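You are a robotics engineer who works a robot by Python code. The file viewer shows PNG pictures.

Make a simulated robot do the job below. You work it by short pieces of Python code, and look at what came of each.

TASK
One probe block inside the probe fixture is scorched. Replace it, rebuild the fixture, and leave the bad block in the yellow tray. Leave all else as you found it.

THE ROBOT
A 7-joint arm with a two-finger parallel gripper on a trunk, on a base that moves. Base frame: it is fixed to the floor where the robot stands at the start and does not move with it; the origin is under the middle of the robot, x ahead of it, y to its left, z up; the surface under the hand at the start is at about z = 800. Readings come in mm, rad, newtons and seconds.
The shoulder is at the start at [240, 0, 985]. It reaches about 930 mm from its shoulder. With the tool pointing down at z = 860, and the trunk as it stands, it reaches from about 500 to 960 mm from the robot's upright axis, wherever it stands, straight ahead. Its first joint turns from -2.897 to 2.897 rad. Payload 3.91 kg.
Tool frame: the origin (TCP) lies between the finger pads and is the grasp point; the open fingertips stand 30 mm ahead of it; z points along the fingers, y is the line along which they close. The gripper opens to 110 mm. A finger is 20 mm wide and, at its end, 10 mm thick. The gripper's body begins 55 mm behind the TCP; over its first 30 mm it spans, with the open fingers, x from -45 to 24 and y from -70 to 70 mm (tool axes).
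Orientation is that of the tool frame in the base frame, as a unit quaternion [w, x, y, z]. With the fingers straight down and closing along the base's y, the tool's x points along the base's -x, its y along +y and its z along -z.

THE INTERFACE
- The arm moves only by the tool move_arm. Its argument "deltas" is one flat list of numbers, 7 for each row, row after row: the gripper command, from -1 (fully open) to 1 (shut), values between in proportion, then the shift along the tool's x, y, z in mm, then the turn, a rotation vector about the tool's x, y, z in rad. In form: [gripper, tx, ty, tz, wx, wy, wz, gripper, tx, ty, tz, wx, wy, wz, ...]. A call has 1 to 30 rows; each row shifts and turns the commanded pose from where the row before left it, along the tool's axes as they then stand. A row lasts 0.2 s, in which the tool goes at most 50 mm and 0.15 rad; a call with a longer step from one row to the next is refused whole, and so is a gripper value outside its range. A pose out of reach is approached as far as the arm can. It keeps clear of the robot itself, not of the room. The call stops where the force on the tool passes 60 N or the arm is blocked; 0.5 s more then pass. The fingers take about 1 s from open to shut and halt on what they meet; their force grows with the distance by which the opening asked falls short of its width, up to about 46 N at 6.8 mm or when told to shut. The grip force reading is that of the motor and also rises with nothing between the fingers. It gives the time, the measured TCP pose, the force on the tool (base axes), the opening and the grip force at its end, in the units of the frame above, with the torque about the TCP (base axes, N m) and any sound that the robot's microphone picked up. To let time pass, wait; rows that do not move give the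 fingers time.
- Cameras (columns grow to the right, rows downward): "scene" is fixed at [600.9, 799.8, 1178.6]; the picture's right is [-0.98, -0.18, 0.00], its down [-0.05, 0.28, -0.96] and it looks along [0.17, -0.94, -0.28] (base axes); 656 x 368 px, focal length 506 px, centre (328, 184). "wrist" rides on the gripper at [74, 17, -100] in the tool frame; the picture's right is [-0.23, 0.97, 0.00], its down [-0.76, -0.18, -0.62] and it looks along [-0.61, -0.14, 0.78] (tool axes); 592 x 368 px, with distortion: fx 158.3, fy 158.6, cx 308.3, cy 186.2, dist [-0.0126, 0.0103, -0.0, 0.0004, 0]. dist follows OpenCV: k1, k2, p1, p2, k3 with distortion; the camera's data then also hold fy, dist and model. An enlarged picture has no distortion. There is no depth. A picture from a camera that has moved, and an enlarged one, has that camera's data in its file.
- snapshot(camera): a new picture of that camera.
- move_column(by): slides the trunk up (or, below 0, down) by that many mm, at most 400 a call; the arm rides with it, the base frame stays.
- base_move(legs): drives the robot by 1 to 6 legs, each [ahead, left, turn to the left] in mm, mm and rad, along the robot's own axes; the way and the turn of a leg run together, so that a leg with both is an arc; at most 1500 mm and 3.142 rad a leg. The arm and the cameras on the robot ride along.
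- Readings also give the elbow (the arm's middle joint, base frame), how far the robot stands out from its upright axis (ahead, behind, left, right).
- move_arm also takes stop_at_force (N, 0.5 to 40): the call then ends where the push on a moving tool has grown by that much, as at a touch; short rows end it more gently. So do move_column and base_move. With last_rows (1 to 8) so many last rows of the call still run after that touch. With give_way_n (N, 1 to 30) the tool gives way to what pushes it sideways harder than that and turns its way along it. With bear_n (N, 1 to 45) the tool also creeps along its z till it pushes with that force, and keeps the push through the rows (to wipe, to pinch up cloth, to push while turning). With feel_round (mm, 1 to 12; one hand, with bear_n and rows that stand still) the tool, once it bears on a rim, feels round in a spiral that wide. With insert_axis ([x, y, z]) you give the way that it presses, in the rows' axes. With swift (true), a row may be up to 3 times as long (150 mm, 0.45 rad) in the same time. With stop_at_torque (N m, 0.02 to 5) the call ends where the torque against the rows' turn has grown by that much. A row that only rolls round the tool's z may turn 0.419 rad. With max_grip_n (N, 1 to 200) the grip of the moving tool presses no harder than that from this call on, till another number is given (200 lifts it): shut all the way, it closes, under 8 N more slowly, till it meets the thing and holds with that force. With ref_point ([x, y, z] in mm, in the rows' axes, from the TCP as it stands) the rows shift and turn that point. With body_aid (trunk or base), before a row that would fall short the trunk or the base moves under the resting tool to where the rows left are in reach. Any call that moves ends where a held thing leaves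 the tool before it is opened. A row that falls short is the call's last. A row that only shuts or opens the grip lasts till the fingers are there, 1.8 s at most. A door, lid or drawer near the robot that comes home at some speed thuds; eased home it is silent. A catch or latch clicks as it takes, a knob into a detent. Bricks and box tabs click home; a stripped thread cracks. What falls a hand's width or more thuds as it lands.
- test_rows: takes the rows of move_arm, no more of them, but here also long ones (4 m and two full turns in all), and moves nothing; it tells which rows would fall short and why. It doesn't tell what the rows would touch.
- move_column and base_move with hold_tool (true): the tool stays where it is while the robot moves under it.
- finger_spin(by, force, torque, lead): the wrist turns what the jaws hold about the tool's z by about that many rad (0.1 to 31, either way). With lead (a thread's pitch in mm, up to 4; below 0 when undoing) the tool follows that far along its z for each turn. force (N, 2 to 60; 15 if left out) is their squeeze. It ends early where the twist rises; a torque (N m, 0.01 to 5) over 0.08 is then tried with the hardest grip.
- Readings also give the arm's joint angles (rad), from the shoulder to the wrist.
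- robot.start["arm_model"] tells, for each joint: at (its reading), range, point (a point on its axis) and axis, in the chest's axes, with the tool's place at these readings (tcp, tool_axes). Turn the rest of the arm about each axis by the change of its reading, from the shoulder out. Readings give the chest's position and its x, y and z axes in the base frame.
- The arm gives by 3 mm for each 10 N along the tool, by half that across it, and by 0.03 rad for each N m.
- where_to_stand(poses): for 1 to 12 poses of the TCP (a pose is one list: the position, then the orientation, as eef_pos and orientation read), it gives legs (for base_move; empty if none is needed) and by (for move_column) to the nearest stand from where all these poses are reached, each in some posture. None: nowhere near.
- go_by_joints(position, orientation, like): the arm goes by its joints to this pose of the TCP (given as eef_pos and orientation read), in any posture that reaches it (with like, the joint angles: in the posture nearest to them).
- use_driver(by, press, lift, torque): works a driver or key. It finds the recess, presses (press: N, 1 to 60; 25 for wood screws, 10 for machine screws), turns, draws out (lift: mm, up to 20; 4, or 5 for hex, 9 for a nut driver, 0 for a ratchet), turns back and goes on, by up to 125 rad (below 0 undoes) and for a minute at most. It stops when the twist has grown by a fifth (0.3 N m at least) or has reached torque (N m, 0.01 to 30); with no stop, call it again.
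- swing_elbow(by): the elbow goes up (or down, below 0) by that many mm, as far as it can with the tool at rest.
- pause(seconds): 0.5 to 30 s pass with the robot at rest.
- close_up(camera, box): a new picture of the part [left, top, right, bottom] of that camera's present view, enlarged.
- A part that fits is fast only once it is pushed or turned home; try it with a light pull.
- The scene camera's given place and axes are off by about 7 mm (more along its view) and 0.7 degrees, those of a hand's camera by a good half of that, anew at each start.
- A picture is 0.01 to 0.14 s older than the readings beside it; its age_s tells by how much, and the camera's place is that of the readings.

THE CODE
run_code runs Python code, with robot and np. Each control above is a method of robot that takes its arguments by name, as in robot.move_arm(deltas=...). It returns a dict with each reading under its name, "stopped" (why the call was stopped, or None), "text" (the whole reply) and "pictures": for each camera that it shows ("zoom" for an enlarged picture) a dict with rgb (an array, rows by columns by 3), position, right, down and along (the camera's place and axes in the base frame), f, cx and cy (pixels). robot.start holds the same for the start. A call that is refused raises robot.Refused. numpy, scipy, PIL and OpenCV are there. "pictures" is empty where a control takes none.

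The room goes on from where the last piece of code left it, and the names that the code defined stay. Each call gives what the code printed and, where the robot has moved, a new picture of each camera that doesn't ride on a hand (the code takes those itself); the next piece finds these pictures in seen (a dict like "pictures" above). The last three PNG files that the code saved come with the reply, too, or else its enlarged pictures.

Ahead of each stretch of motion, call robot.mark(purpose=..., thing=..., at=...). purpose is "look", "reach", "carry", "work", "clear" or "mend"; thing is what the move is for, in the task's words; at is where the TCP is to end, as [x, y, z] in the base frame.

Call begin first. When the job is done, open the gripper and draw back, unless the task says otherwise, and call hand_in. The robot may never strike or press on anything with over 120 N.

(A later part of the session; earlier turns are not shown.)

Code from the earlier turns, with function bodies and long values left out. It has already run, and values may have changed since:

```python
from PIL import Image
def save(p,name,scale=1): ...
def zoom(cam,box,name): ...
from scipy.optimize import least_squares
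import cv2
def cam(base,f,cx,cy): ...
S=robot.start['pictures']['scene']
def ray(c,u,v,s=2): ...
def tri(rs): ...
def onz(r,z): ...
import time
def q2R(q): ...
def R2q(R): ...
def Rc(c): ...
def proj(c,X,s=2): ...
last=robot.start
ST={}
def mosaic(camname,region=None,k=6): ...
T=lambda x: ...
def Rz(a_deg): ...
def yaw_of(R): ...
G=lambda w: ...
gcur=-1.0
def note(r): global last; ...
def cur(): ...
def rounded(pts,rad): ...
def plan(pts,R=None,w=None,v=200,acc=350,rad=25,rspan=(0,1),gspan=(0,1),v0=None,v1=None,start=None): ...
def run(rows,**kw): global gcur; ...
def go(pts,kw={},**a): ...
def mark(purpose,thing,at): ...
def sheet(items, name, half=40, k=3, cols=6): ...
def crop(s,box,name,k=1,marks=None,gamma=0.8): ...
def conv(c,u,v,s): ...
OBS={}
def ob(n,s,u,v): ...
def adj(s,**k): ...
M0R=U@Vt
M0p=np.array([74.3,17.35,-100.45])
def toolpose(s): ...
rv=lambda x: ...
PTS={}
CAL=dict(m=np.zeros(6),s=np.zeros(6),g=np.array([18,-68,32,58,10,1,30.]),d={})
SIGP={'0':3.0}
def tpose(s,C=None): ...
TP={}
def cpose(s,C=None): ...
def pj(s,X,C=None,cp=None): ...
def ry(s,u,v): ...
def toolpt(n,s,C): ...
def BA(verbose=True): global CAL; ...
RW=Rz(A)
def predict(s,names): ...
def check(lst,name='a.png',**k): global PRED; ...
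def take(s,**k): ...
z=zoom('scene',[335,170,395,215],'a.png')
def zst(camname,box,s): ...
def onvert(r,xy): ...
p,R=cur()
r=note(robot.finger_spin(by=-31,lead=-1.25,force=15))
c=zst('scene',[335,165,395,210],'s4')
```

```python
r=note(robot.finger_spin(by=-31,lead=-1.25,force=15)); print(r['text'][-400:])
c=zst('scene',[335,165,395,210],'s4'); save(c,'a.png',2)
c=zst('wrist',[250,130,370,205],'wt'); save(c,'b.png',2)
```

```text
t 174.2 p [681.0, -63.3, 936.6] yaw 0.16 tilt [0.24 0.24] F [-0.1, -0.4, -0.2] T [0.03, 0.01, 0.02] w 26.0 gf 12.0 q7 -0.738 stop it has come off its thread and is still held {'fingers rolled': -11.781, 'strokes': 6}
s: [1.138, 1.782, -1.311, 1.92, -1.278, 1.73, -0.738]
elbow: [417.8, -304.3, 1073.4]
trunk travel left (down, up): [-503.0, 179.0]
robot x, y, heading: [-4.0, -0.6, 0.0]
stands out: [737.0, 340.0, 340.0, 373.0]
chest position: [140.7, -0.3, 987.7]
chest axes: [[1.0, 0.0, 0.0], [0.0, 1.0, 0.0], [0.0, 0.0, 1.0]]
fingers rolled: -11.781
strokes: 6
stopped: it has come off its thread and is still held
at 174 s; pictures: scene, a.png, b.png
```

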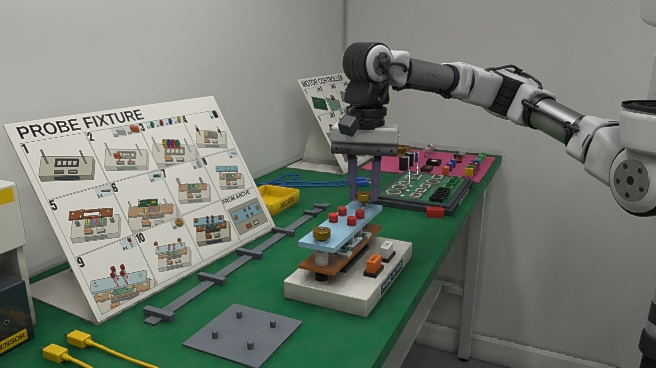

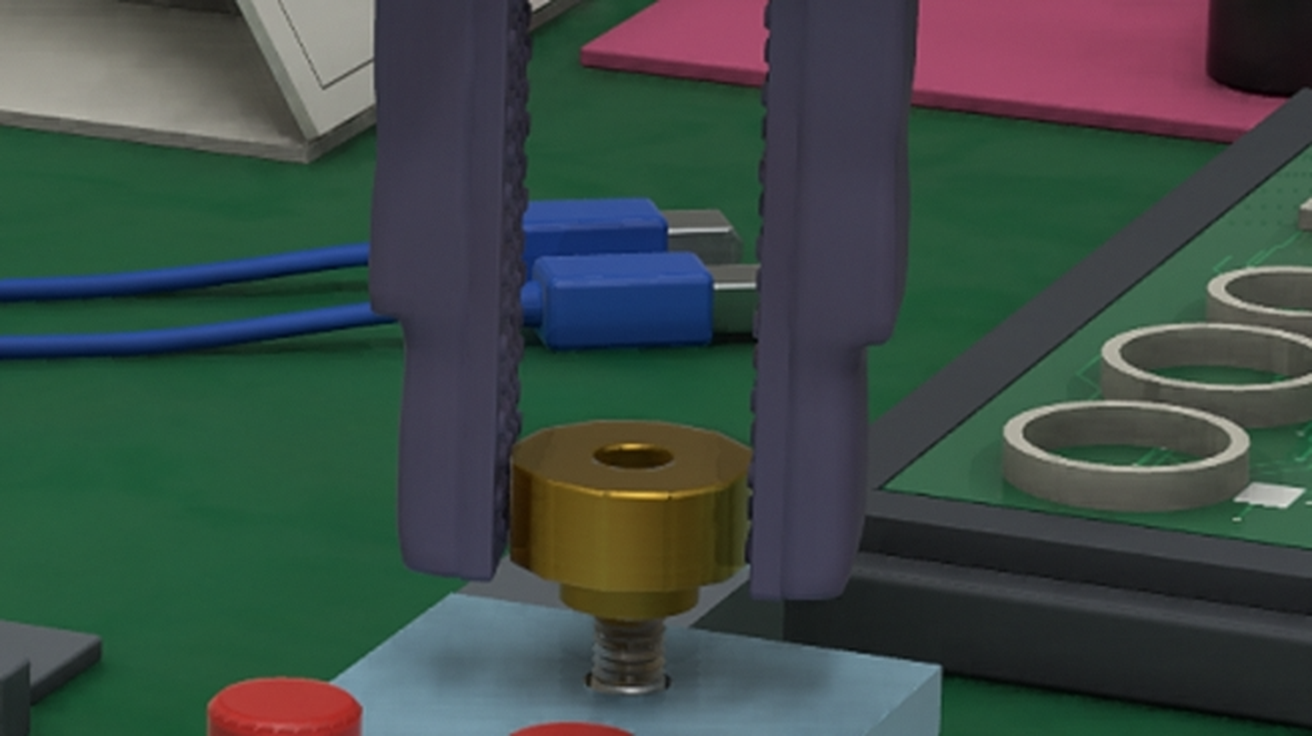

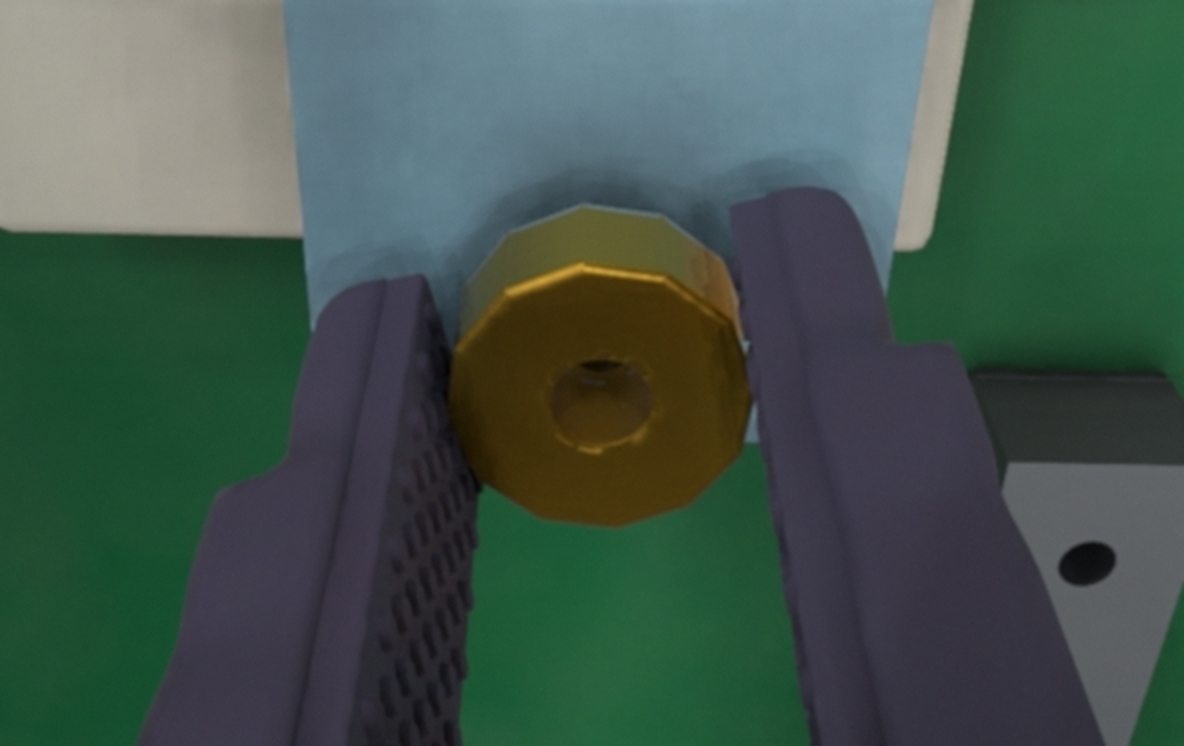

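```python
def wray_tool(s,u,v):
    c=ST[s]; R=M0R@rv(CAL['m'][3:]/1000); d=R@np.array([(u-c['cx'])/c['f'],(v-c['cy'])/c['f'],1]); return M0p+CAL['m'][:3],d/np.linalg.norm(d)
p,R=cur()
nt=onvert(ry('s4',633/2,456/2),PTS['nutR'][:2]); print('nut top',nt)
for n,uv in(('F++',(492,582)),('F+-',(750,599))):
    X=p+R@toolpt(n,'s4',CAL); print(n,onvert(ry('s4',uv[0]/2,uv[1]/2),X[:2])-X)
for z in(16,17,18): print(onz(wray_tool('wt',601/2,402/2),z))
# gripper changes in one step from now on
_plan=plan
def plan(pts,w=None,gat=0.0,g=None,**a):
    rows=_plan(pts,**a); g1=g if g is not None else (gcur if w is None else G(w)); k=min(int(gat*len(rows)),len(rows)-1)
    for i,row in enumerate(rows): row[0]=g1 if i>=k else gcur
    return rows
gcur=1.0
peg=PTS['pegFR']
mark('carry','right nut of the probe fixture',[peg[0],peg[1],835.5])
go([[p[0],p[1],975],[peg[0],peg[1],975],[peg[0],peg[1],876]],R=RW,rad=[28,60],v0=(8,30),rspan=(.05,.8),kw=dict(max_grip_n=15))
ST['w5']=mosaic('wrist',[150,0,520,230]); 
def sbox(X,half=(40,35)):
    c=dict(f=506,cx=328,cy=184); ST['s_']=c; u,v=pj('s_',X); del ST['s_']; return [u-half[0],v-half[1],u+half[0],v+half[1]]
def sshot(k,dz=17):
    b=sbox(cur()[0]+[0,0,dz],(54.67,55)); b=[int(x) for x in b]; b[3]=min(b[3],368); b[2]=b[0]+109
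    ST['s'+k]=mosaic('scene',b)
sshot('5',0)
check([('w5',['pegFR','pegFL','pegBR','pegBL','pegplFR','pegplBR','pegplBL','pegplFL']),('s5',['T_s1','T_s2','T_s3','T_s4'])])
save(ST['w5'],'b.png',.6)
```

```text
nut top [681.62 -64.04 918.67]
F++ [ 0.23  0.03 -0.01]
F+- [ 0.53  0.05 -0.07]
[ 1.22  0.22 16.  ]
[ 0.6   0.08 17.  ]
[-0.03 -0.05 18.  ]
t 177.3 p [771.5, 201.9, 878.1] yaw -14.70 tilt [ 0.07 -0.09] F [0.0, -0.8, -0.8] T [-0.01, -0.02, 0.03] w 26.0 gf 11.6 q7 -0.216 stop None {"joints allow a turn about the tool's z of": [3.316, -2.793]}
at 177 s; pictures: scene, a.png, b.png
```

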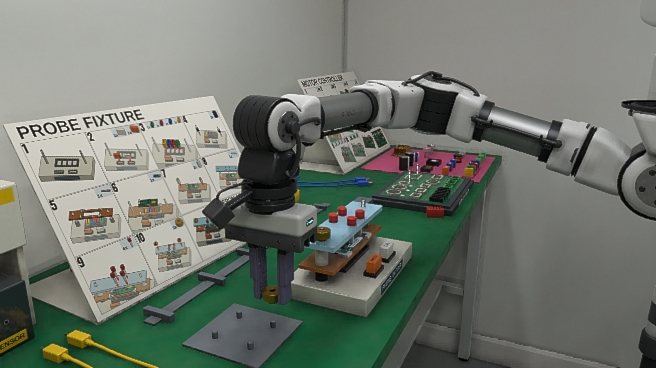

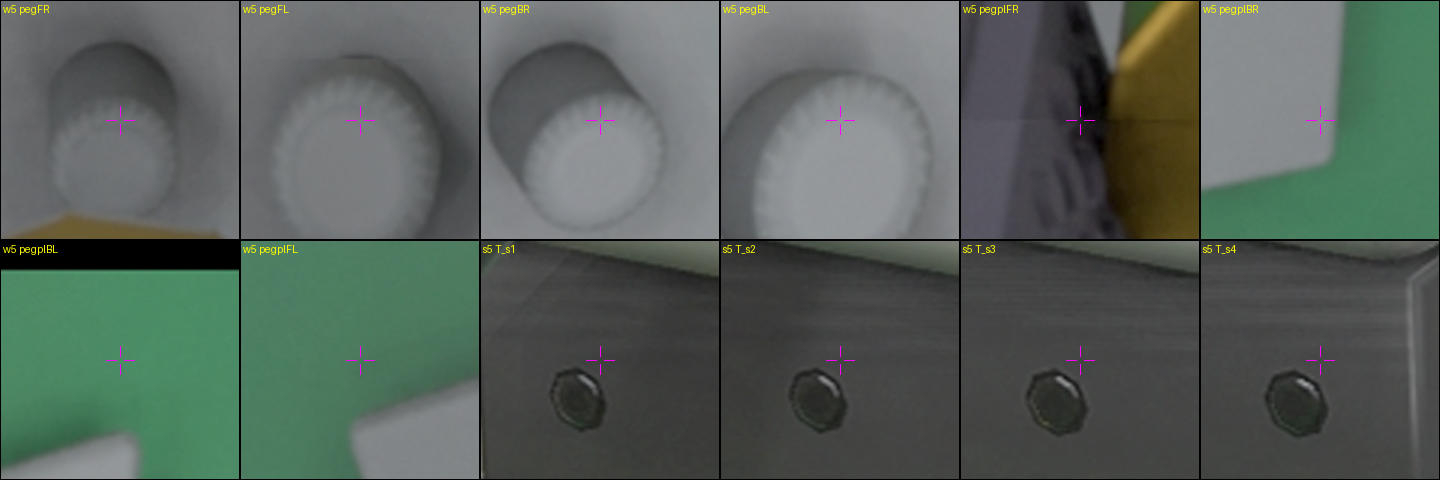

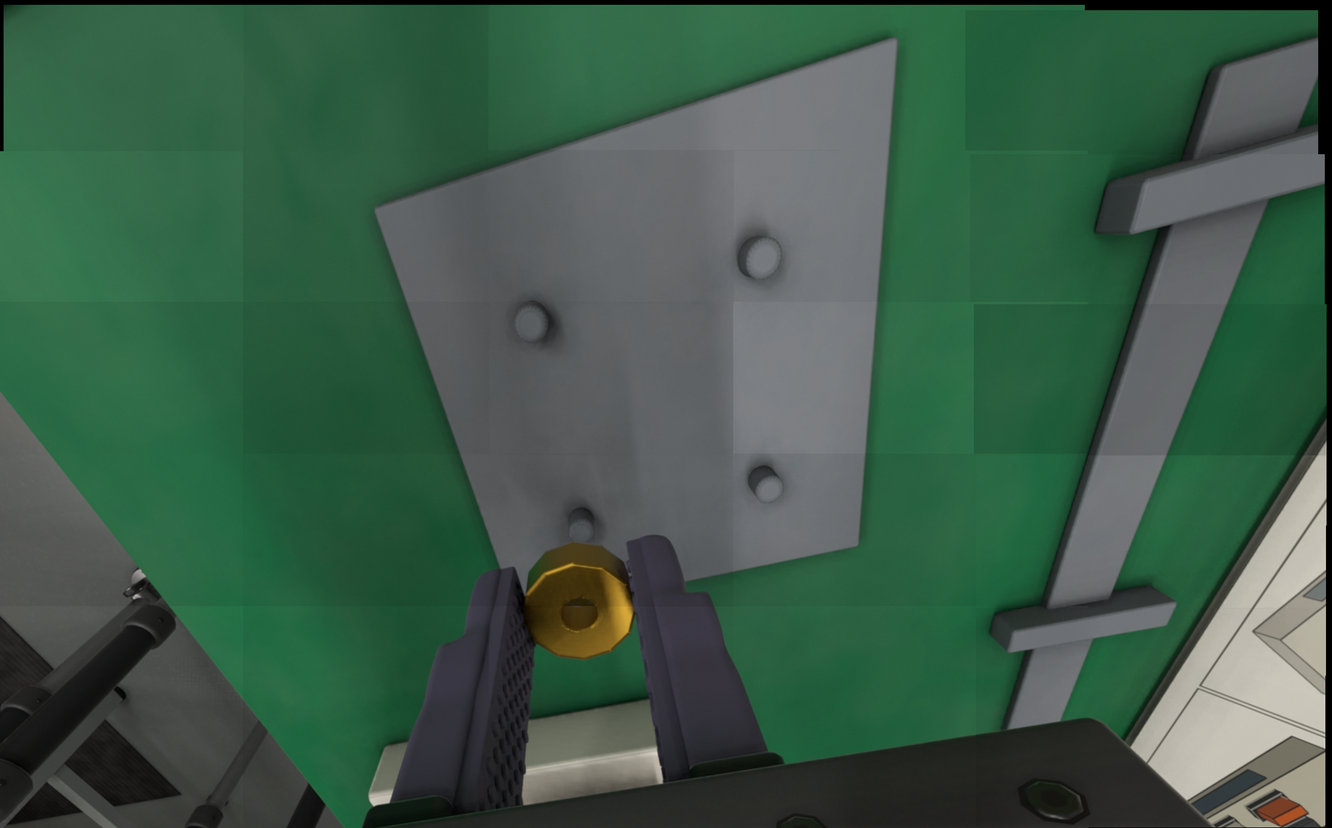

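```python
take('w5',pegFR=(-2.3,15),pegFL=(-2,17.5),pegBR=(-1,15),pegBL=(2,18.5),pegplBR=(4.3,13.5),pegplBL=(7,23.7),pegplFL=(-4,22))
take('s5',T_s1=(-7.3,13.2),T_s2=(-7.3,13.3),T_s3=(-7.8,14.2),T_s4=(-7.7,14.5))
SIGP['5']=1.5; SIGP['1']=SIGP['2']=1.0
BA()
for k in '0125':
    s='w'+k; c=ST[s]; print(k,'read',c['tp'],'cam',c['position']-toolpose(s)[1]@M0p,'true',tpose(s)[0])
```

```text
res T_s4 w1 [-1.95  1.95]
  res F++ w1 [ 2.43 -0.09]
  res F-+ s1 [-0.87 -1.9 ]
  res F+- w2 [ 2.14 -0.83]
cost 23.72804647713341 172
m [-3.16 -2.43  4.48  7.59 -4.43  4.77] [0.44 0.16 1.13 1.92 1.41 1.27]
s [ -6.61 -13.73   3.46   4.73   5.7   -3.44] [1.83 3.52 1.97 1.33 2.05 1.17]
g [ 23.65 -64.35  25.28  46.05   9.74   0.95  29.8 ]
d 0 [-0.02  1.    0.47  0.03 -0.2  -1.14]
d 1 [ 0.17 -0.11 -0.49  0.3  -0.82  3.76]
d 2 [-0.31 -0.23  0.94  0.2  -0.19 -0.99]
d 5 [ 0.55  0.18 -1.6  -0.2   0.17 -0.35]
bar3a [ 826.19 -123.67  811.76] [0.9  0.98 1.46]
bar3b [ 824.01 -132.94  811.69] [0.9  1.02 1.46]
bar5a [ 804.88 -241.59  811.74] [0.93 1.51 1.46]
blueBL [758.3  112.37 893.62] [0.74 0.88 1.26]
blueBR [704.26 -90.88 893.58] [0.65 0.77 1.26]
blueFL [702.55 127.27 893.61] [0.67 0.87 1.25]
blueFR [648.36 -75.89 893.59] [0.68 0.74 1.25]
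brownBL [758.18 111.79 855.21] [0.77 1.15 1.32]
brownFL [702.68 127.07 855.2 ] [0.68 0.87 1.3 ]
brownFR [648.82 -75.63 855.23] [0.7  0.79 1.31]
holdBL [ 763.36 -152.9   830.44] [0.81 1.17 1.79]
holdBR [ 718.44 -321.86  830.44] [1.01 2.24 1.79]
holdFL [ 730.76 -143.97  830.44] [0.75 1.17 1.79]
holdFR [ 685.58 -312.59  830.44] [0.95 2.18 1.79]
hole0 [ 741.87 -167.78  830.44] [0.8  1.27 1.78]
hole1 [ 730.29 -211.18  830.44] [0.82 1.5  1.78]
hole2 [ 718.67 -254.58  830.44] [0.94 1.83 1.79]
hole3 [ 707.04 -297.98  830.44] [0.96 2.09 1.79]
nutL [725.28 100.27 909.58] [0.72 1.4  1.28]
nutR [681.56 -64.04 909.58] [0.63 0.71 1.26]
pegBL [840.19 240.62 813.45] [1.02 1.25 1.4 ]
pegBR [826.04 187.37 813.5 ] [0.94 1.1  1.4 ]
pegFL [787.12 254.41 813.47] [0.89 1.29 1.4 ]
pegFR [772.95 201.41 813.45] [0.81 1.11 1.4 ]
pegplBL [876.56 261.4  803.08] [1.15 1.34 1.43]
pegplBR [847.16 150.72 803.14] [0.99 1.05 1.43]
pegplFL [765.91 290.8  803.21] [0.89 1.42 1.43]
pegplFR [736.96 180.64 803.18] [0.75 1.05 1.42]
pinBL [721.09  21.8  906.04] [0.62 0.66 1.24]
pinBR [711.81 -13.03 906.07] [0.61 0.64 1.24]
pinFL [690.15  30.02 906.01] [0.61 0.66 1.24]
pinFR [680.78  -4.78 906.06] [0.62 0.64 1.24]
0 read [667.   14.9 993.9] cam [669.6   17.45 994.65] true [666.98  15.9  994.37]
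1 read [693.7 -70.7 972.3] cam [693.93 -70.74 972.33] true [693.87 -70.81 971.81]
2 read [681.6 -64.2 946.1] cam [680.92 -63.95 946.55] true [681.29 -64.43 947.04]
5 read [771.5 201.9 878.1] cam [773.26 202.96 876.87] true [772.05 202.08 876.5 ]
at 177 s; pictures: none, as the robot has not moved
```

```python
def gray(s):
    c=ST[s]
    if 'g' not in c: c['g']=c['rgb'].astype(np.float32)
    return c['g']
def match(n,s,ref,half=24,srch=34):
    """find feature n in station s with a warped patch of station ref"""
    if s not in TP: TP[s]=toolpose(s)
    tool=n[0]=='T'
    if tool:
        p,R=tpose(s); Xt=toolpt(n,s,CAL); X=p+R@Xt; nrm=R[:,0]
    else: X=PTS[n]; nrm=np.array([0,0,1.])
    uv=pj(s,X); c=ST[s]; H,W=c['rgb'].shape[:2]; u0,v0=np.round(uv).astype(int); m=half+srch
    if u0<half+4 or v0<half+4 or u0>W-half-4 or v0>H-half-4: return None
    cp,cR=cpose(s); g=np.arange(-half,half+1); uu,vv=np.meshgrid(uv[0]+g,uv[1]+g)
    d=np.stack([(uu-c['cx'])/c['f'],(vv-c['cy'])/c['f'],np.ones_like(uu)],-1)@cR.T
    Y=cp+d*(((X-cp)@nrm)/(d@nrm))[...,None]; X2=X
    if tool:
        p2,R2=tpose(ref); Y=(Y-p)@R@R2.T+p2; X2=p2+R2@Xt
    q=pj(ref,Y)
    if (n,ref) in OBS: q=q+OBS[(n,ref)]-pj(ref,X2)
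    T_=cv2.remap(gray(ref),(q[...,0]-.5).astype(np.float32),(q[...,1]-.5).astype(np.float32),cv2.INTER_LINEAR)
    I=cv2.copyMakeBorder(gray(s),m,m,m,m,cv2.BORDER_REPLICATE)[v0:v0+2*m+1,u0:u0+2*m+1]
    cc=cv2.matchTemplate(cv2.GaussianBlur(I,(0,0),.8),cv2.GaussianBlur(T_,(0,0),.8),cv2.TM_CCOEFF_NORMED)
    j,i=np.unravel_index(cc.argmax(),cc.shape)
    if min(i,j)==0 or max(i,j)==2*srch: return None
    sub=lambda a,b,c_: 0.5*(a-c_)/(a-2*b+c_)
    out=np.array([u0+.5+i-srch+sub(*cc[j,i-1:i+2]),v0+.5+j-srch+sub(*cc[j-1:j+2,i])])
    return out,float(cc[j,i])
def bestref(n,s):
    cands=[r for (m,r) in OBS if m==n and r[0]==s[0] and r!=s and 'rgb' in ST[r]]
    if not cands: return None
    if n[0]=='T':
        f=lambda r:(lambda p,R:R.T@(cpose(r)[0]-p))(*tpose(r))
        return min([r for r in cands if r in GOODREF] or cands,key=lambda r:np.linalg.norm(f(r)-f(s)))
    f=lambda r:(cpose(r)[0]-PTS[n])/np.linalg.norm(cpose(r)[0]-PTS[n])
    return min([r for r in cands if r in GOODREF] or cands,key=lambda r:np.linalg.norm(f(r)-f(s)))
GOODREF={'s1','s2','s5','w0','w1','w2','w5'}
def fitpose(k):
    obs=[(n,s,uv) for (n,s),uv in OBS.items() if s[1:]==k]
    def res(d):
        C=dict(CAL); C['d']={k:d}; out=[]
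        for n,s,uv in obs:
            if n in PTS: X=PTS[n]
            else: p,R=tpose(s,C); X=p+R@toolpt(n,s,C)
            out+=list((pj(s,X,C)-uv)/(2.5 if n[0]=='F' else 1.0))
        return np.array(out+list(d[:3]/1.3)+list(d[3:]/2.0))
    sol=least_squares(res,np.zeros(6),loss='soft_l1',f_scale=1.5); CAL['d'][k]=sol.x; SIGP[k]=1.3
    e=sol.fun[:-6].reshape(-1,2)
    print('fit',k,'d',sol.x,'sd',np.sqrt(np.diag(np.linalg.inv(sol.jac.T@sol.jac)))[:3],'res',{n:round(float(np.linalg.norm(x)),1) for (n,s,_),x in zip(obs,e)})
    s=[s for s in ST if s[1:]==k][0]; p,R=tpose(s); print(' true',p,'yaw %.2f'%yaw_of(R),'tilt',np.degrees(R[:2,2])); return p,R
SCREWS=['T_s1','T_s2','T_s3','T_s4']
def locate(k,names,thr=0.8,**kw):
    CAL['d'].pop(k,None); bad=[]
    for s,ns in(('s'+k,SCREWS),('w'+k,names)):
        if s not in ST: continue
        TP[s]=toolpose(s)
        for n in ns:
            OBS.pop((n,s),None); ref=bestref(n,s); m=match(n,s,ref,**(dict(half=18) if n[0]=='T' else kw)) if ref else None
            if m and m[1]>thr: OBS[(n,s)]=m[0]
            else: bad.append((n,m and round(m[1],2)))
    if bad: print('not matched',bad)
    return fitpose(k)
def gto(pts,true,R=None,kw={},**a):
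    """path in map coordinates, starting from the pose seen in the pictures"""
    return run(plan(pts,R=R,start=true,**a),**kw)
peg=PTS['pegFR']
gto([[peg[0],peg[1],862],[peg[0],peg[1],851.4]],tpose('w5'),R=RW,v=70)
ST['w6']=mosaic('wrist',[230,20,430,230]); sshot('6',0)
tr=locate('6',['pegFL','pegBR','pegBL','pegplBR','pegplFL'])
print(peg-tr[0])
```

```text
t 178.2 p [774.0, 203.0, 851.8] yaw -14.70 tilt [-0.02 -0.16] F [0.0, 0.1, -0.4] T [-0.05, -0.01, -0.02] w 26.0 gf 12.0 q7 -0.216 stop None {"joints allow a turn about the tool's z of": [3.316, -2.793]}
fit 6 d [ 1.03 -0.94 -0.5   1.38  2.03 -1.  ] sd [0.07 0.1  0.13] res {'T_s1': 0.5, 'T_s2': 0.9, 'T_s3': 0.3, 'T_s4': 0.2, 'pegFL': 0.7, 'pegBR': 0.3, 'pegBL': 0.9, 'pegplBR': 0.7, 'pegplFL': 0.6}
 true [775.03 202.06 851.3 ] yaw -14.87 tilt [-0.13 -0.01]
[ -2.08  -0.64 -37.85]
at 178 s; pictures: scene, 203_zoom.png, 204_zoom.png, 205_zoom.png
```

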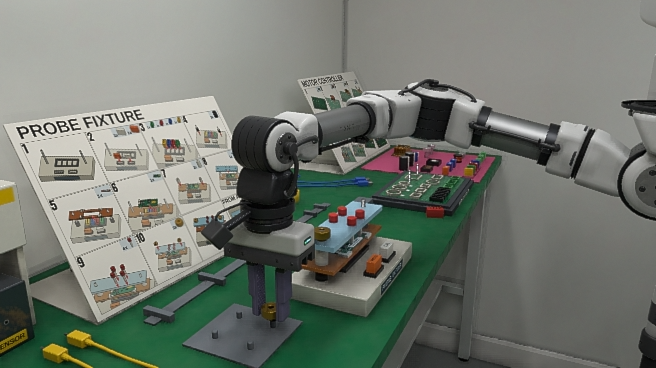

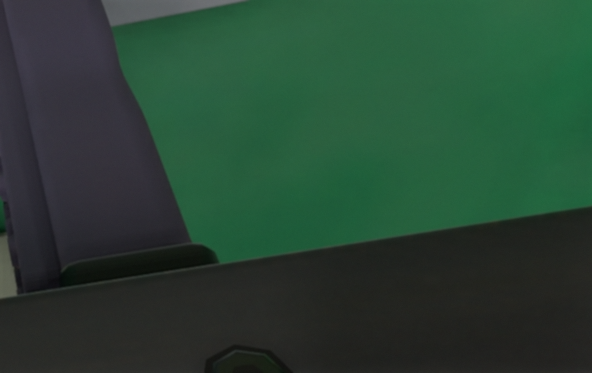

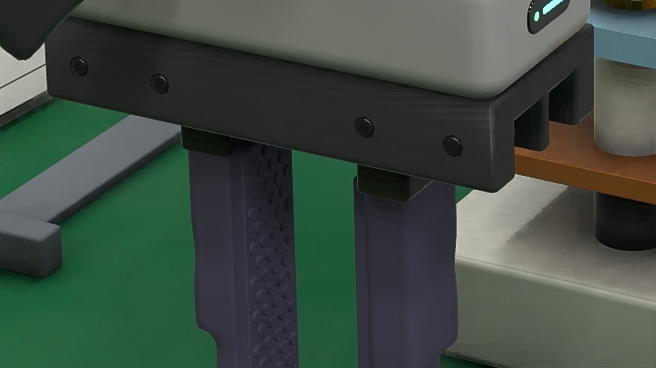

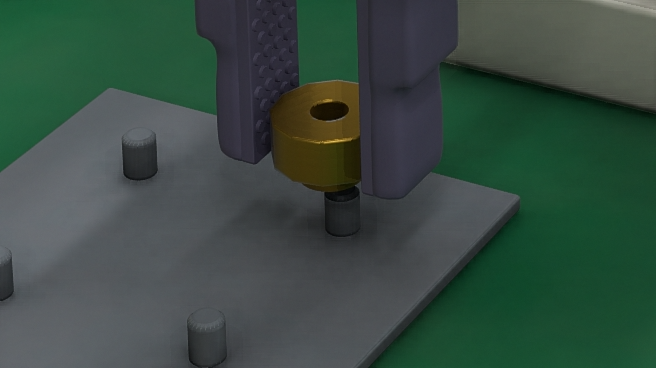

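```python
gto([[peg[0],peg[1],849.3]],tr,R=RW,v=20)
ST['w7']=mosaic('wrist',[230,20,430,200]); sshot('7',0)
tr=locate('7',['pegFL','pegBR','pegBL','pegplBR','pegplFL'])
print(peg-tr[0], ST['w7']['position']-toolpose('w7')[1]@M0p)
Image.fromarray(ST['s7']['rgb'][330:]).save('a.png')
```

```text
t 178.9 p [771.8, 199.8, 849.6] yaw -15.37 tilt [ 0.48 -0.07] F [0.1, 0.5, -0.3] T [-0.01, -0.03, -0.02] w 26.0 gf 12.1 q7 -0.197 stop None {"joints allow a turn about the tool's z of": [3.316, -2.793]}
fit 7 d [ 0.31  0.94 -0.06 -0.99  1.57 -2.15] sd [0.06 0.09 0.12] res {'T_s1': 0.4, 'T_s2': 0.1, 'T_s3': 0.5, 'T_s4': 0.6, 'pegFL': 0.7, 'pegBR': 0.3, 'pegBL': 0.3, 'pegplBR': 0.6, 'pegplFL': 0.2}
 true [772.11 200.74 849.54] yaw -15.33 tilt [0.44 0.1 ]
[  0.84   0.67 -36.09] [773.51 201.32 849.14]
at 179 s; pictures: scene, a.png
```

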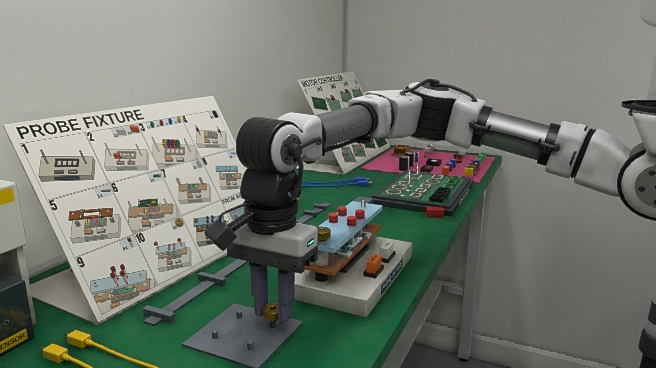

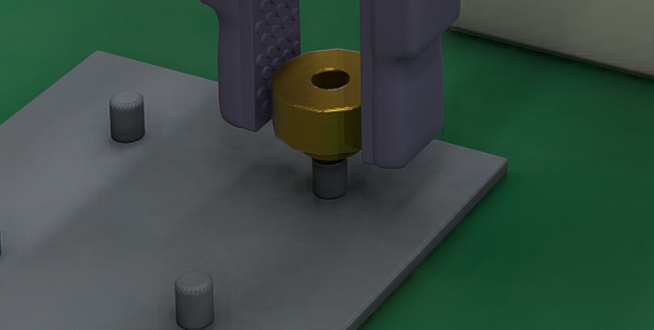

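```python
def down(dist,step=3.0,lat=(0,0),g=None,**kw):
    p,R=cur(); n=int(np.ceil(abs(dist)/step)); g=gcur if g is None else g
    rows=[[g,*(R.T@np.array([lat[0]*(i==0),lat[1]*(i==0),-dist/n])),0,0,0] for i in range(n)]
    return run(rows,**kw)
r=down(13.5,2.5,lat=(.3,.3),stop_at_force=4)
c=zst('scene',sbox(cur()[0]-[0,0,20],(35,20)),'st'); save(c,'a.png')
```

```text
t 180.4 p [772.8, 201.9, 838.7] yaw -15.37 tilt [0.41 0.03] F [0.1, 0.8, 1.5] T [0.02, 0.02, -0.02] w 26.0 gf 11.7 q7 -0.195 stop None {"joints allow a turn about the tool's z of": [3.316, -2.793]}
at 180 s; pictures: scene, a.png
```

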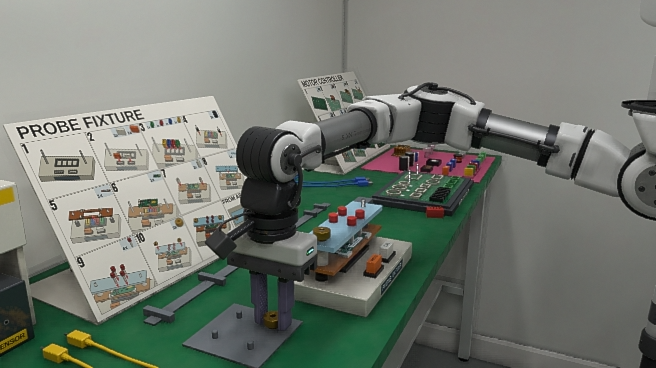

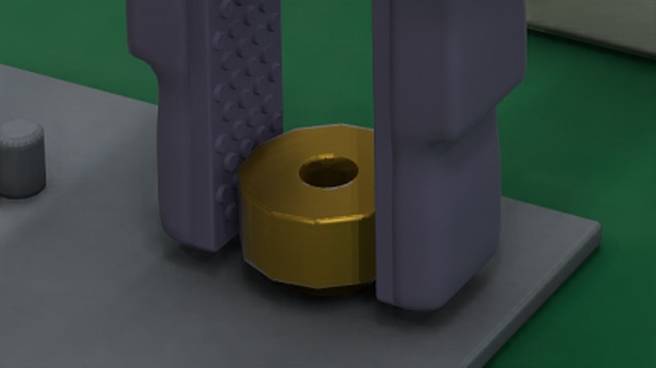

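```python
print(onvert(ry('st',328,172),peg[:2]))
def grip(w=None,g=None,**kw): return run([[G(w) if g is None else g,0,0,0,0,0,0]],**kw)
p,R=cur(); n=PTS['nutL']
mark('clear','right nut of the probe fixture',[p[0],p[1],p[2]+30])
grip(38)
mark('reach','left nut of the probe fixture',[n[0],n[1],926.5])
go([[p[0],p[1],972],[n[0],n[1],972],[n[0],n[1],945]],R=RW,rad=[55,25],v0=(12,60),v1=(12,50))
ST['w8']=mosaic('wrist',[230,20,430,200]); sshot('8',0)
tr=locate('8',['pegFL','pegBR','pegBL','pegplBR','pegplFL','blueBL','blueFL'])
check([('w8',['nutL','blueBL','blueFL','pegplBR','pegBR','pegplFR'])])
save(ST['w8'],'b.png',.8)
```

```text
[773.   201.43 820.24]
t 181.2 p [772.8, 201.6, 837.4] yaw -15.37 tilt [0.5 0.1] F [0.4, -0.5, 0.0] T [-0.02, 0.02, 0.01] w 38.2 gf 0.0 q7 -0.194 stop None {'mean force': [-0.2, -0.21, 0.84], "joints allow a turn about the tool's z of": [3.316, -2.793]}
t 183.7 p [726.1, 101.2, 943.1] yaw -14.86 tilt [-0.07  0.09] F [0.1, 0.1, -0.7] T [0.0, -0.01, -0.02] w 38.2 gf 0.3 q7 -0.257 stop None {"joints allow a turn about the tool's z of": [3.316, -2.793]}
not matched [('pegFL', None), ('pegBR', None), ('pegBL', None), ('pegplFL', None), ('blueBL', None), ('blueFL', None)]
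fit 8 d [ 0.24 -2.49  0.68 -0.64  1.85 -0.45] sd [0.16 0.4  0.21] res {'T_s1': 0.0, 'T_s2': 0.4, 'T_s3': 0.5, 'T_s4': 0.1, 'pegplBR': 0.3}
 true [726.34  98.71 943.78] yaw -15.03 tilt [-0.16  0.05]
at 184 s; pictures: scene, a.png, b.png
```

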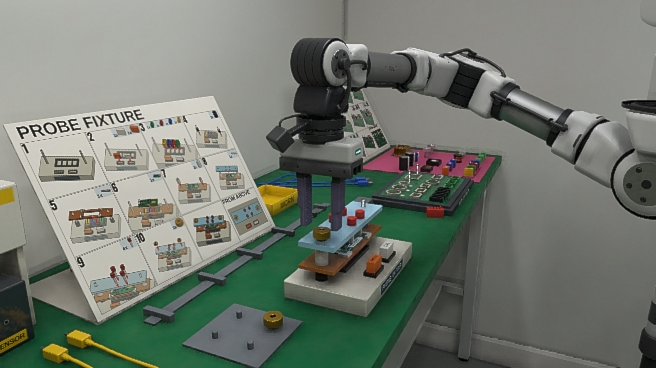

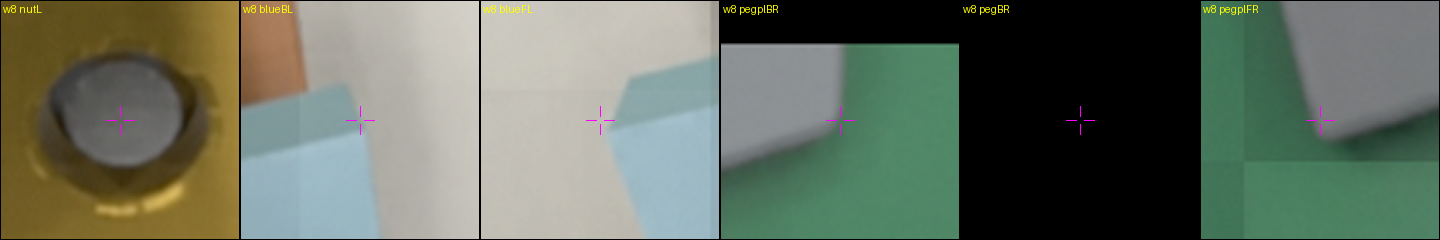

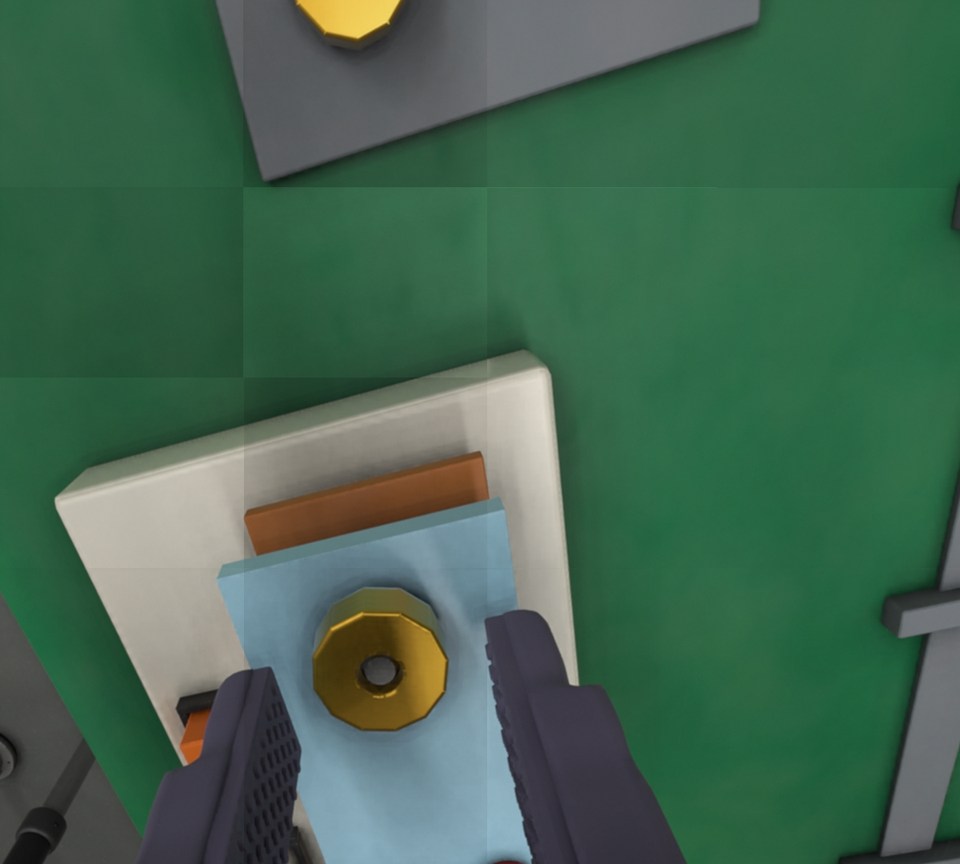

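```python
take('w8',nutL=(.7,1),blueBL=(1.7,3.7),blueFL=(2.3,3),pegplFR=(.7,6.5),pegplBR=(.7,2.5))
GOODREF.add('w8')
t=time.time(); BA(False); print(time.time()-t)
tr=tpose('w8'); n=PTS['nutL']; print(n,PTS['nutR'],n-tr[0])
if np.linalg.norm((n-tr[0])[:2])<3:
    gto([[n[0],n[1],936],[n[0],n[1],926.8]],tr,R=RW,v=50)
    c=zst('wrist',[270,140,369,201],'wt'); save(c,'a.png',2)
```

```text
res pegplBR s0 [-1.98 -0.35]
  res T_s4 w1 [-2.19  1.82]
  res F++ w1 [ 2.56 -0.05]
  res F-+ s1 [-0.84 -1.88]
  res F+- w2 [ 2.31 -0.9 ]
cost 30.445694263584326 226
m [-3.18 -2.47  4.55  7.54 -4.29  4.52] [0.38 0.14 1.09 1.64 1.32 1.19]
s [ -7.19 -13.81   3.08   5.05   5.15  -3.45] [1.55 2.42 1.75 1.18 1.84 1.01]
g [ 23.71 -64.35  25.24  45.98   9.73   0.93  29.8 ]
d 0 [-0.21  1.19  0.48  0.17 -0.17 -0.8 ]
d 1 [ 0.06  0.12 -0.53  0.28 -1.06  3.96]
d 2 [-0.43 -0.02  0.9   0.18 -0.47 -0.81]
d 5 [ 0.29  0.41 -1.61 -0.25 -0.39  0.62]
d 6 [ 0.75 -0.68 -0.52  0.79  0.8   0.24]
d 7 [ 0.05  1.14 -0.06 -0.55  0.36 -0.72]
d 8 [-0.05 -1.68  0.7  -0.01  0.47 -0.83]
5.571014165878296
[725.03 100.89 909.63] [681.45 -63.81 909.6 ] [ -1.02   1.37 -34.17]
t 184.8 p [726.1, 101.1, 928.1] yaw -14.86 tilt [-0.07  0.09] F [0.0, -0.4, 0.0] T [0.01, 0.0, -0.02] w 38.2 gf 0.0 q7 -0.246 stop None {"joints allow a turn about the tool's z of": [3.316, -2.793]}
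at 185 s; pictures: scene, a.png
```

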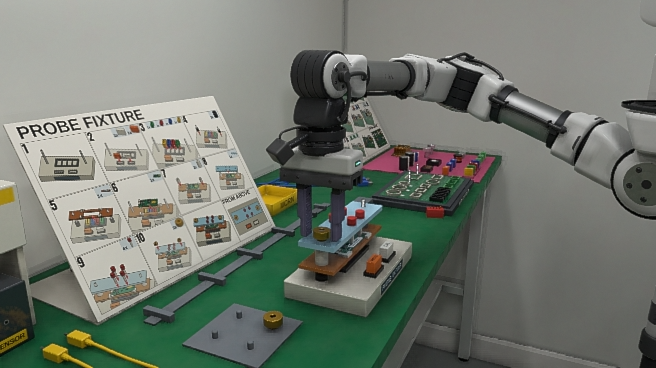

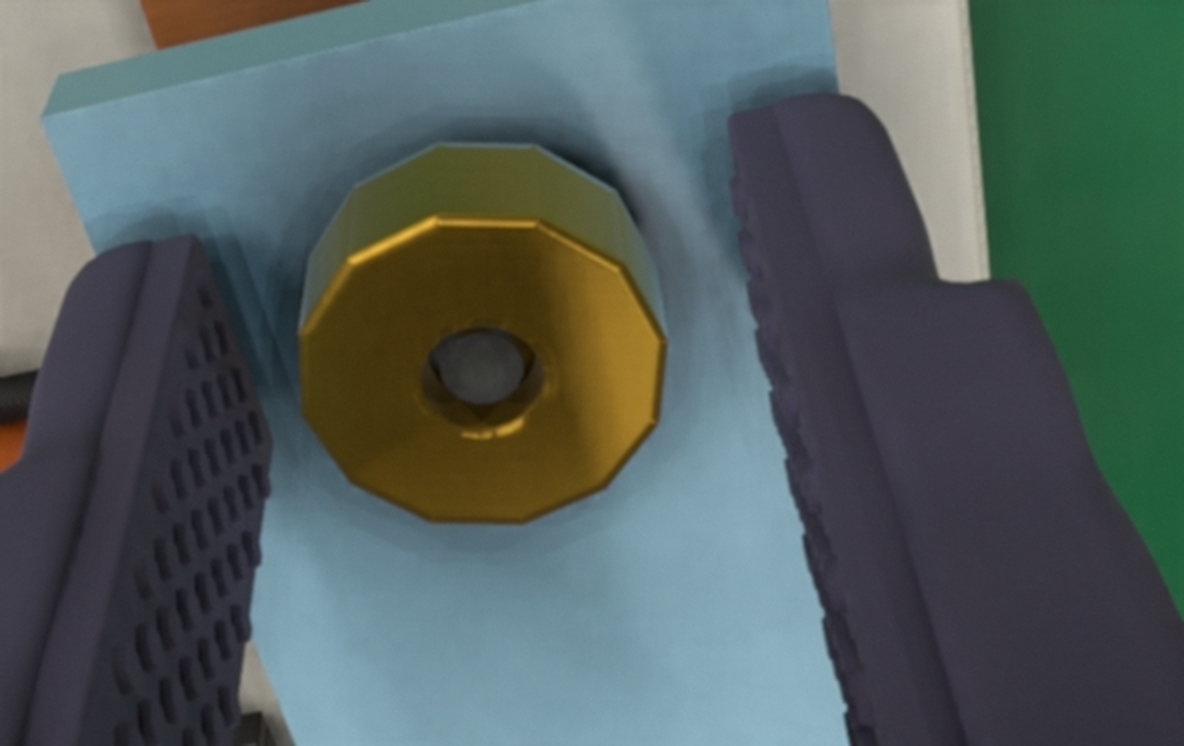

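```python
e=onz(wray_tool('wt',483/2,378/2),18.0); print(e)
assert np.linalg.norm(e[:2])<1.6
mark('work','left nut of the probe fixture',[n[0],n[1],936])
tot=0
for i in range(4):
    r=note(robot.finger_spin(by=-31,lead=-1.25,force=15)); tot+=r['fingers rolled']
    if r['stopped']: break
print(tot)
c=zst('scene',sbox(cur()[0]-[0,0,20],(35,20)),'st'); save(c,'a.png',2)
c=zst('wrist',[270,140,369,201],'wt'); save(c,'b.png',2)
```

```text
[-0.36 -0.55 18.  ]
t 246.1 p [725.8, 101.4, 929.4] yaw 125.64 tilt [ 0.21 -0.29] F [-0.4, -0.3, -0.1] T [0.0, 0.0, 0.02] w 41.1 gf 0.1 q7 -2.665 stop None {'mean force': [0.13, -0.1, -0.03], 'fingers rolled': -15.01, 'strokes': 6}
t 302.3 p [725.3, 98.5, 938.1] yaw 126.11 tilt [0.15 0.29] F [-0.6, -0.3, -0.5] T [0.01, -0.05, -0.01] w 24.4 gf 12.6 q7 -2.674 stop it has come off its thread and is still held {'fingers rolled': -12.566, 'strokes': 5}
-27.576
at 302 s; pictures: scene, a.png, b.png
```

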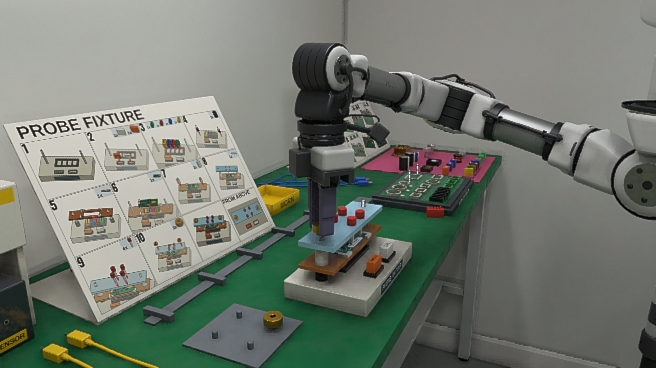

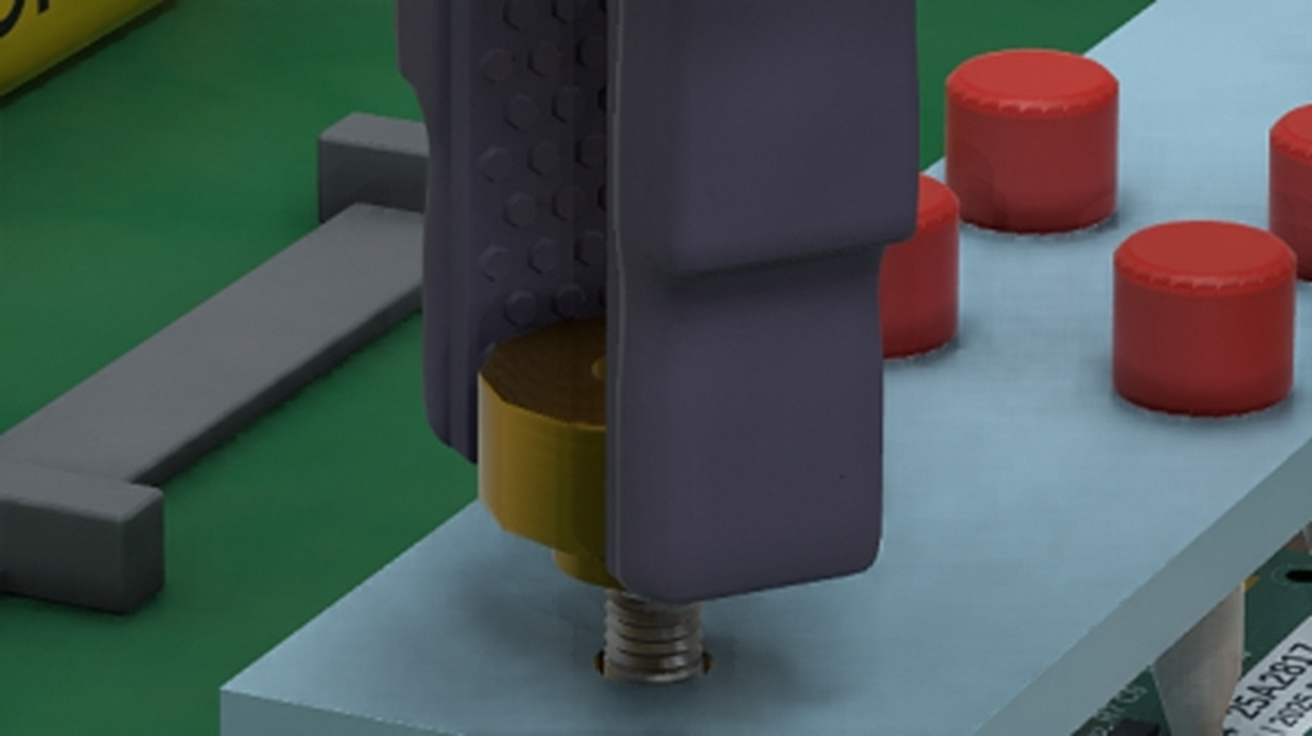

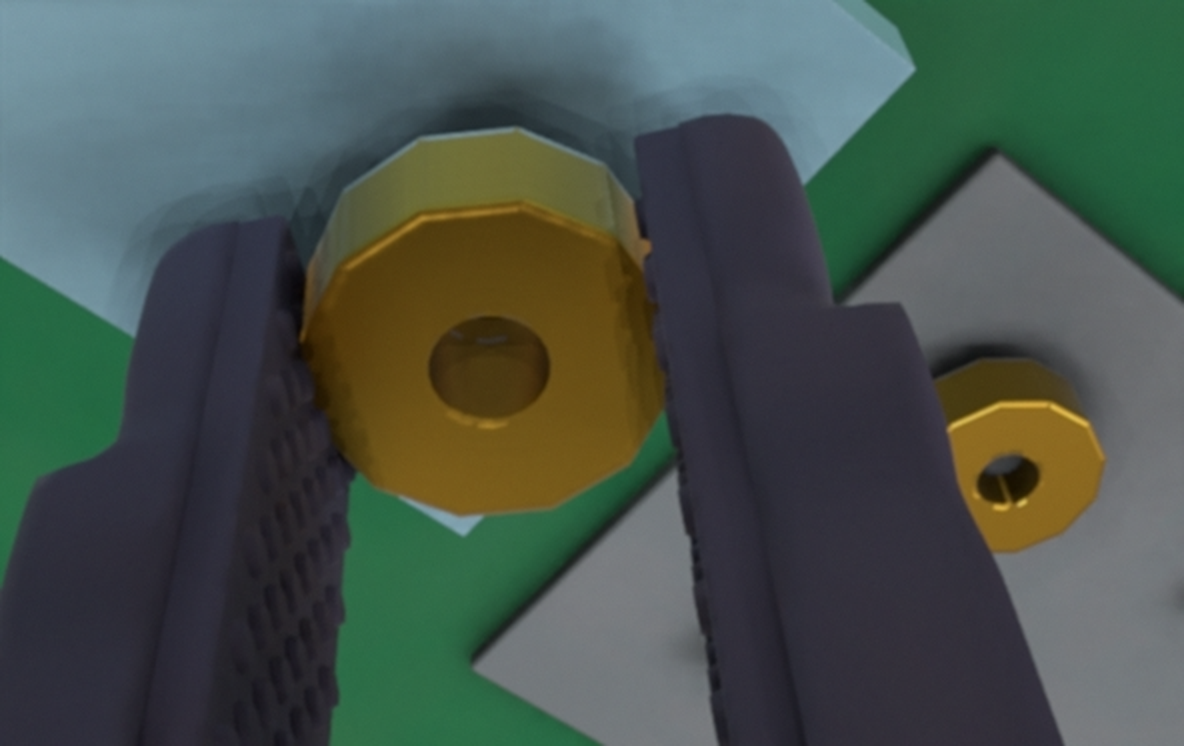

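```python
gcur=1.0; p,R=cur(); peg=PTS['pegFL']
mark('carry','left nut of the probe fixture',[peg[0],peg[1],838])
go([[p[0],p[1],968],[peg[0],peg[1],950],[peg[0],peg[1],853]],R=RW,rad=[20,70],v0=(8,30),v1=(15,45),rspan=(.04,.88),kw=dict(max_grip_n=15))
def look(k,names,reg=[230,20,430,200],dz=0,**kw):
    ST['w'+k]=mosaic('wrist',reg); sshot(k,dz); return locate(k,names,**kw)
tr=look('9',['pegBL','pegplBL','pegplFL','pegBR'],[190,90,490,230])
save(ST['w9'],'a.png',.7); save(ST['s9'],'b.png',1.5)
```

```text
t 307.5 p [788.3, 254.9, 853.3] yaw -14.79 tilt [-0.16  0.02] F [1.3, -0.4, 0.5] T [-0.05, 0.01, 0.04] w 24.4 gf 13.2 q7 -0.239 stop None {"joints allow a turn about the tool's z of": [3.316, -2.793]}
fit 9 d [-0.63  0.41 -0.27 -0.17  0.26 -0.05] sd [0.08 0.15 0.15] res {'T_s1': 0.4, 'T_s2': 0.4, 'T_s3': 0.5, 'T_s4': 0.2, 'pegBL': 1.3, 'pegplBL': 1.0, 'pegplFL': 0.9, 'pegBR': 0.6}
 true [787.67 255.31 853.03] yaw -14.85 tilt [-0.1   0.16]
at 307 s; pictures: scene, a.png, b.png
```

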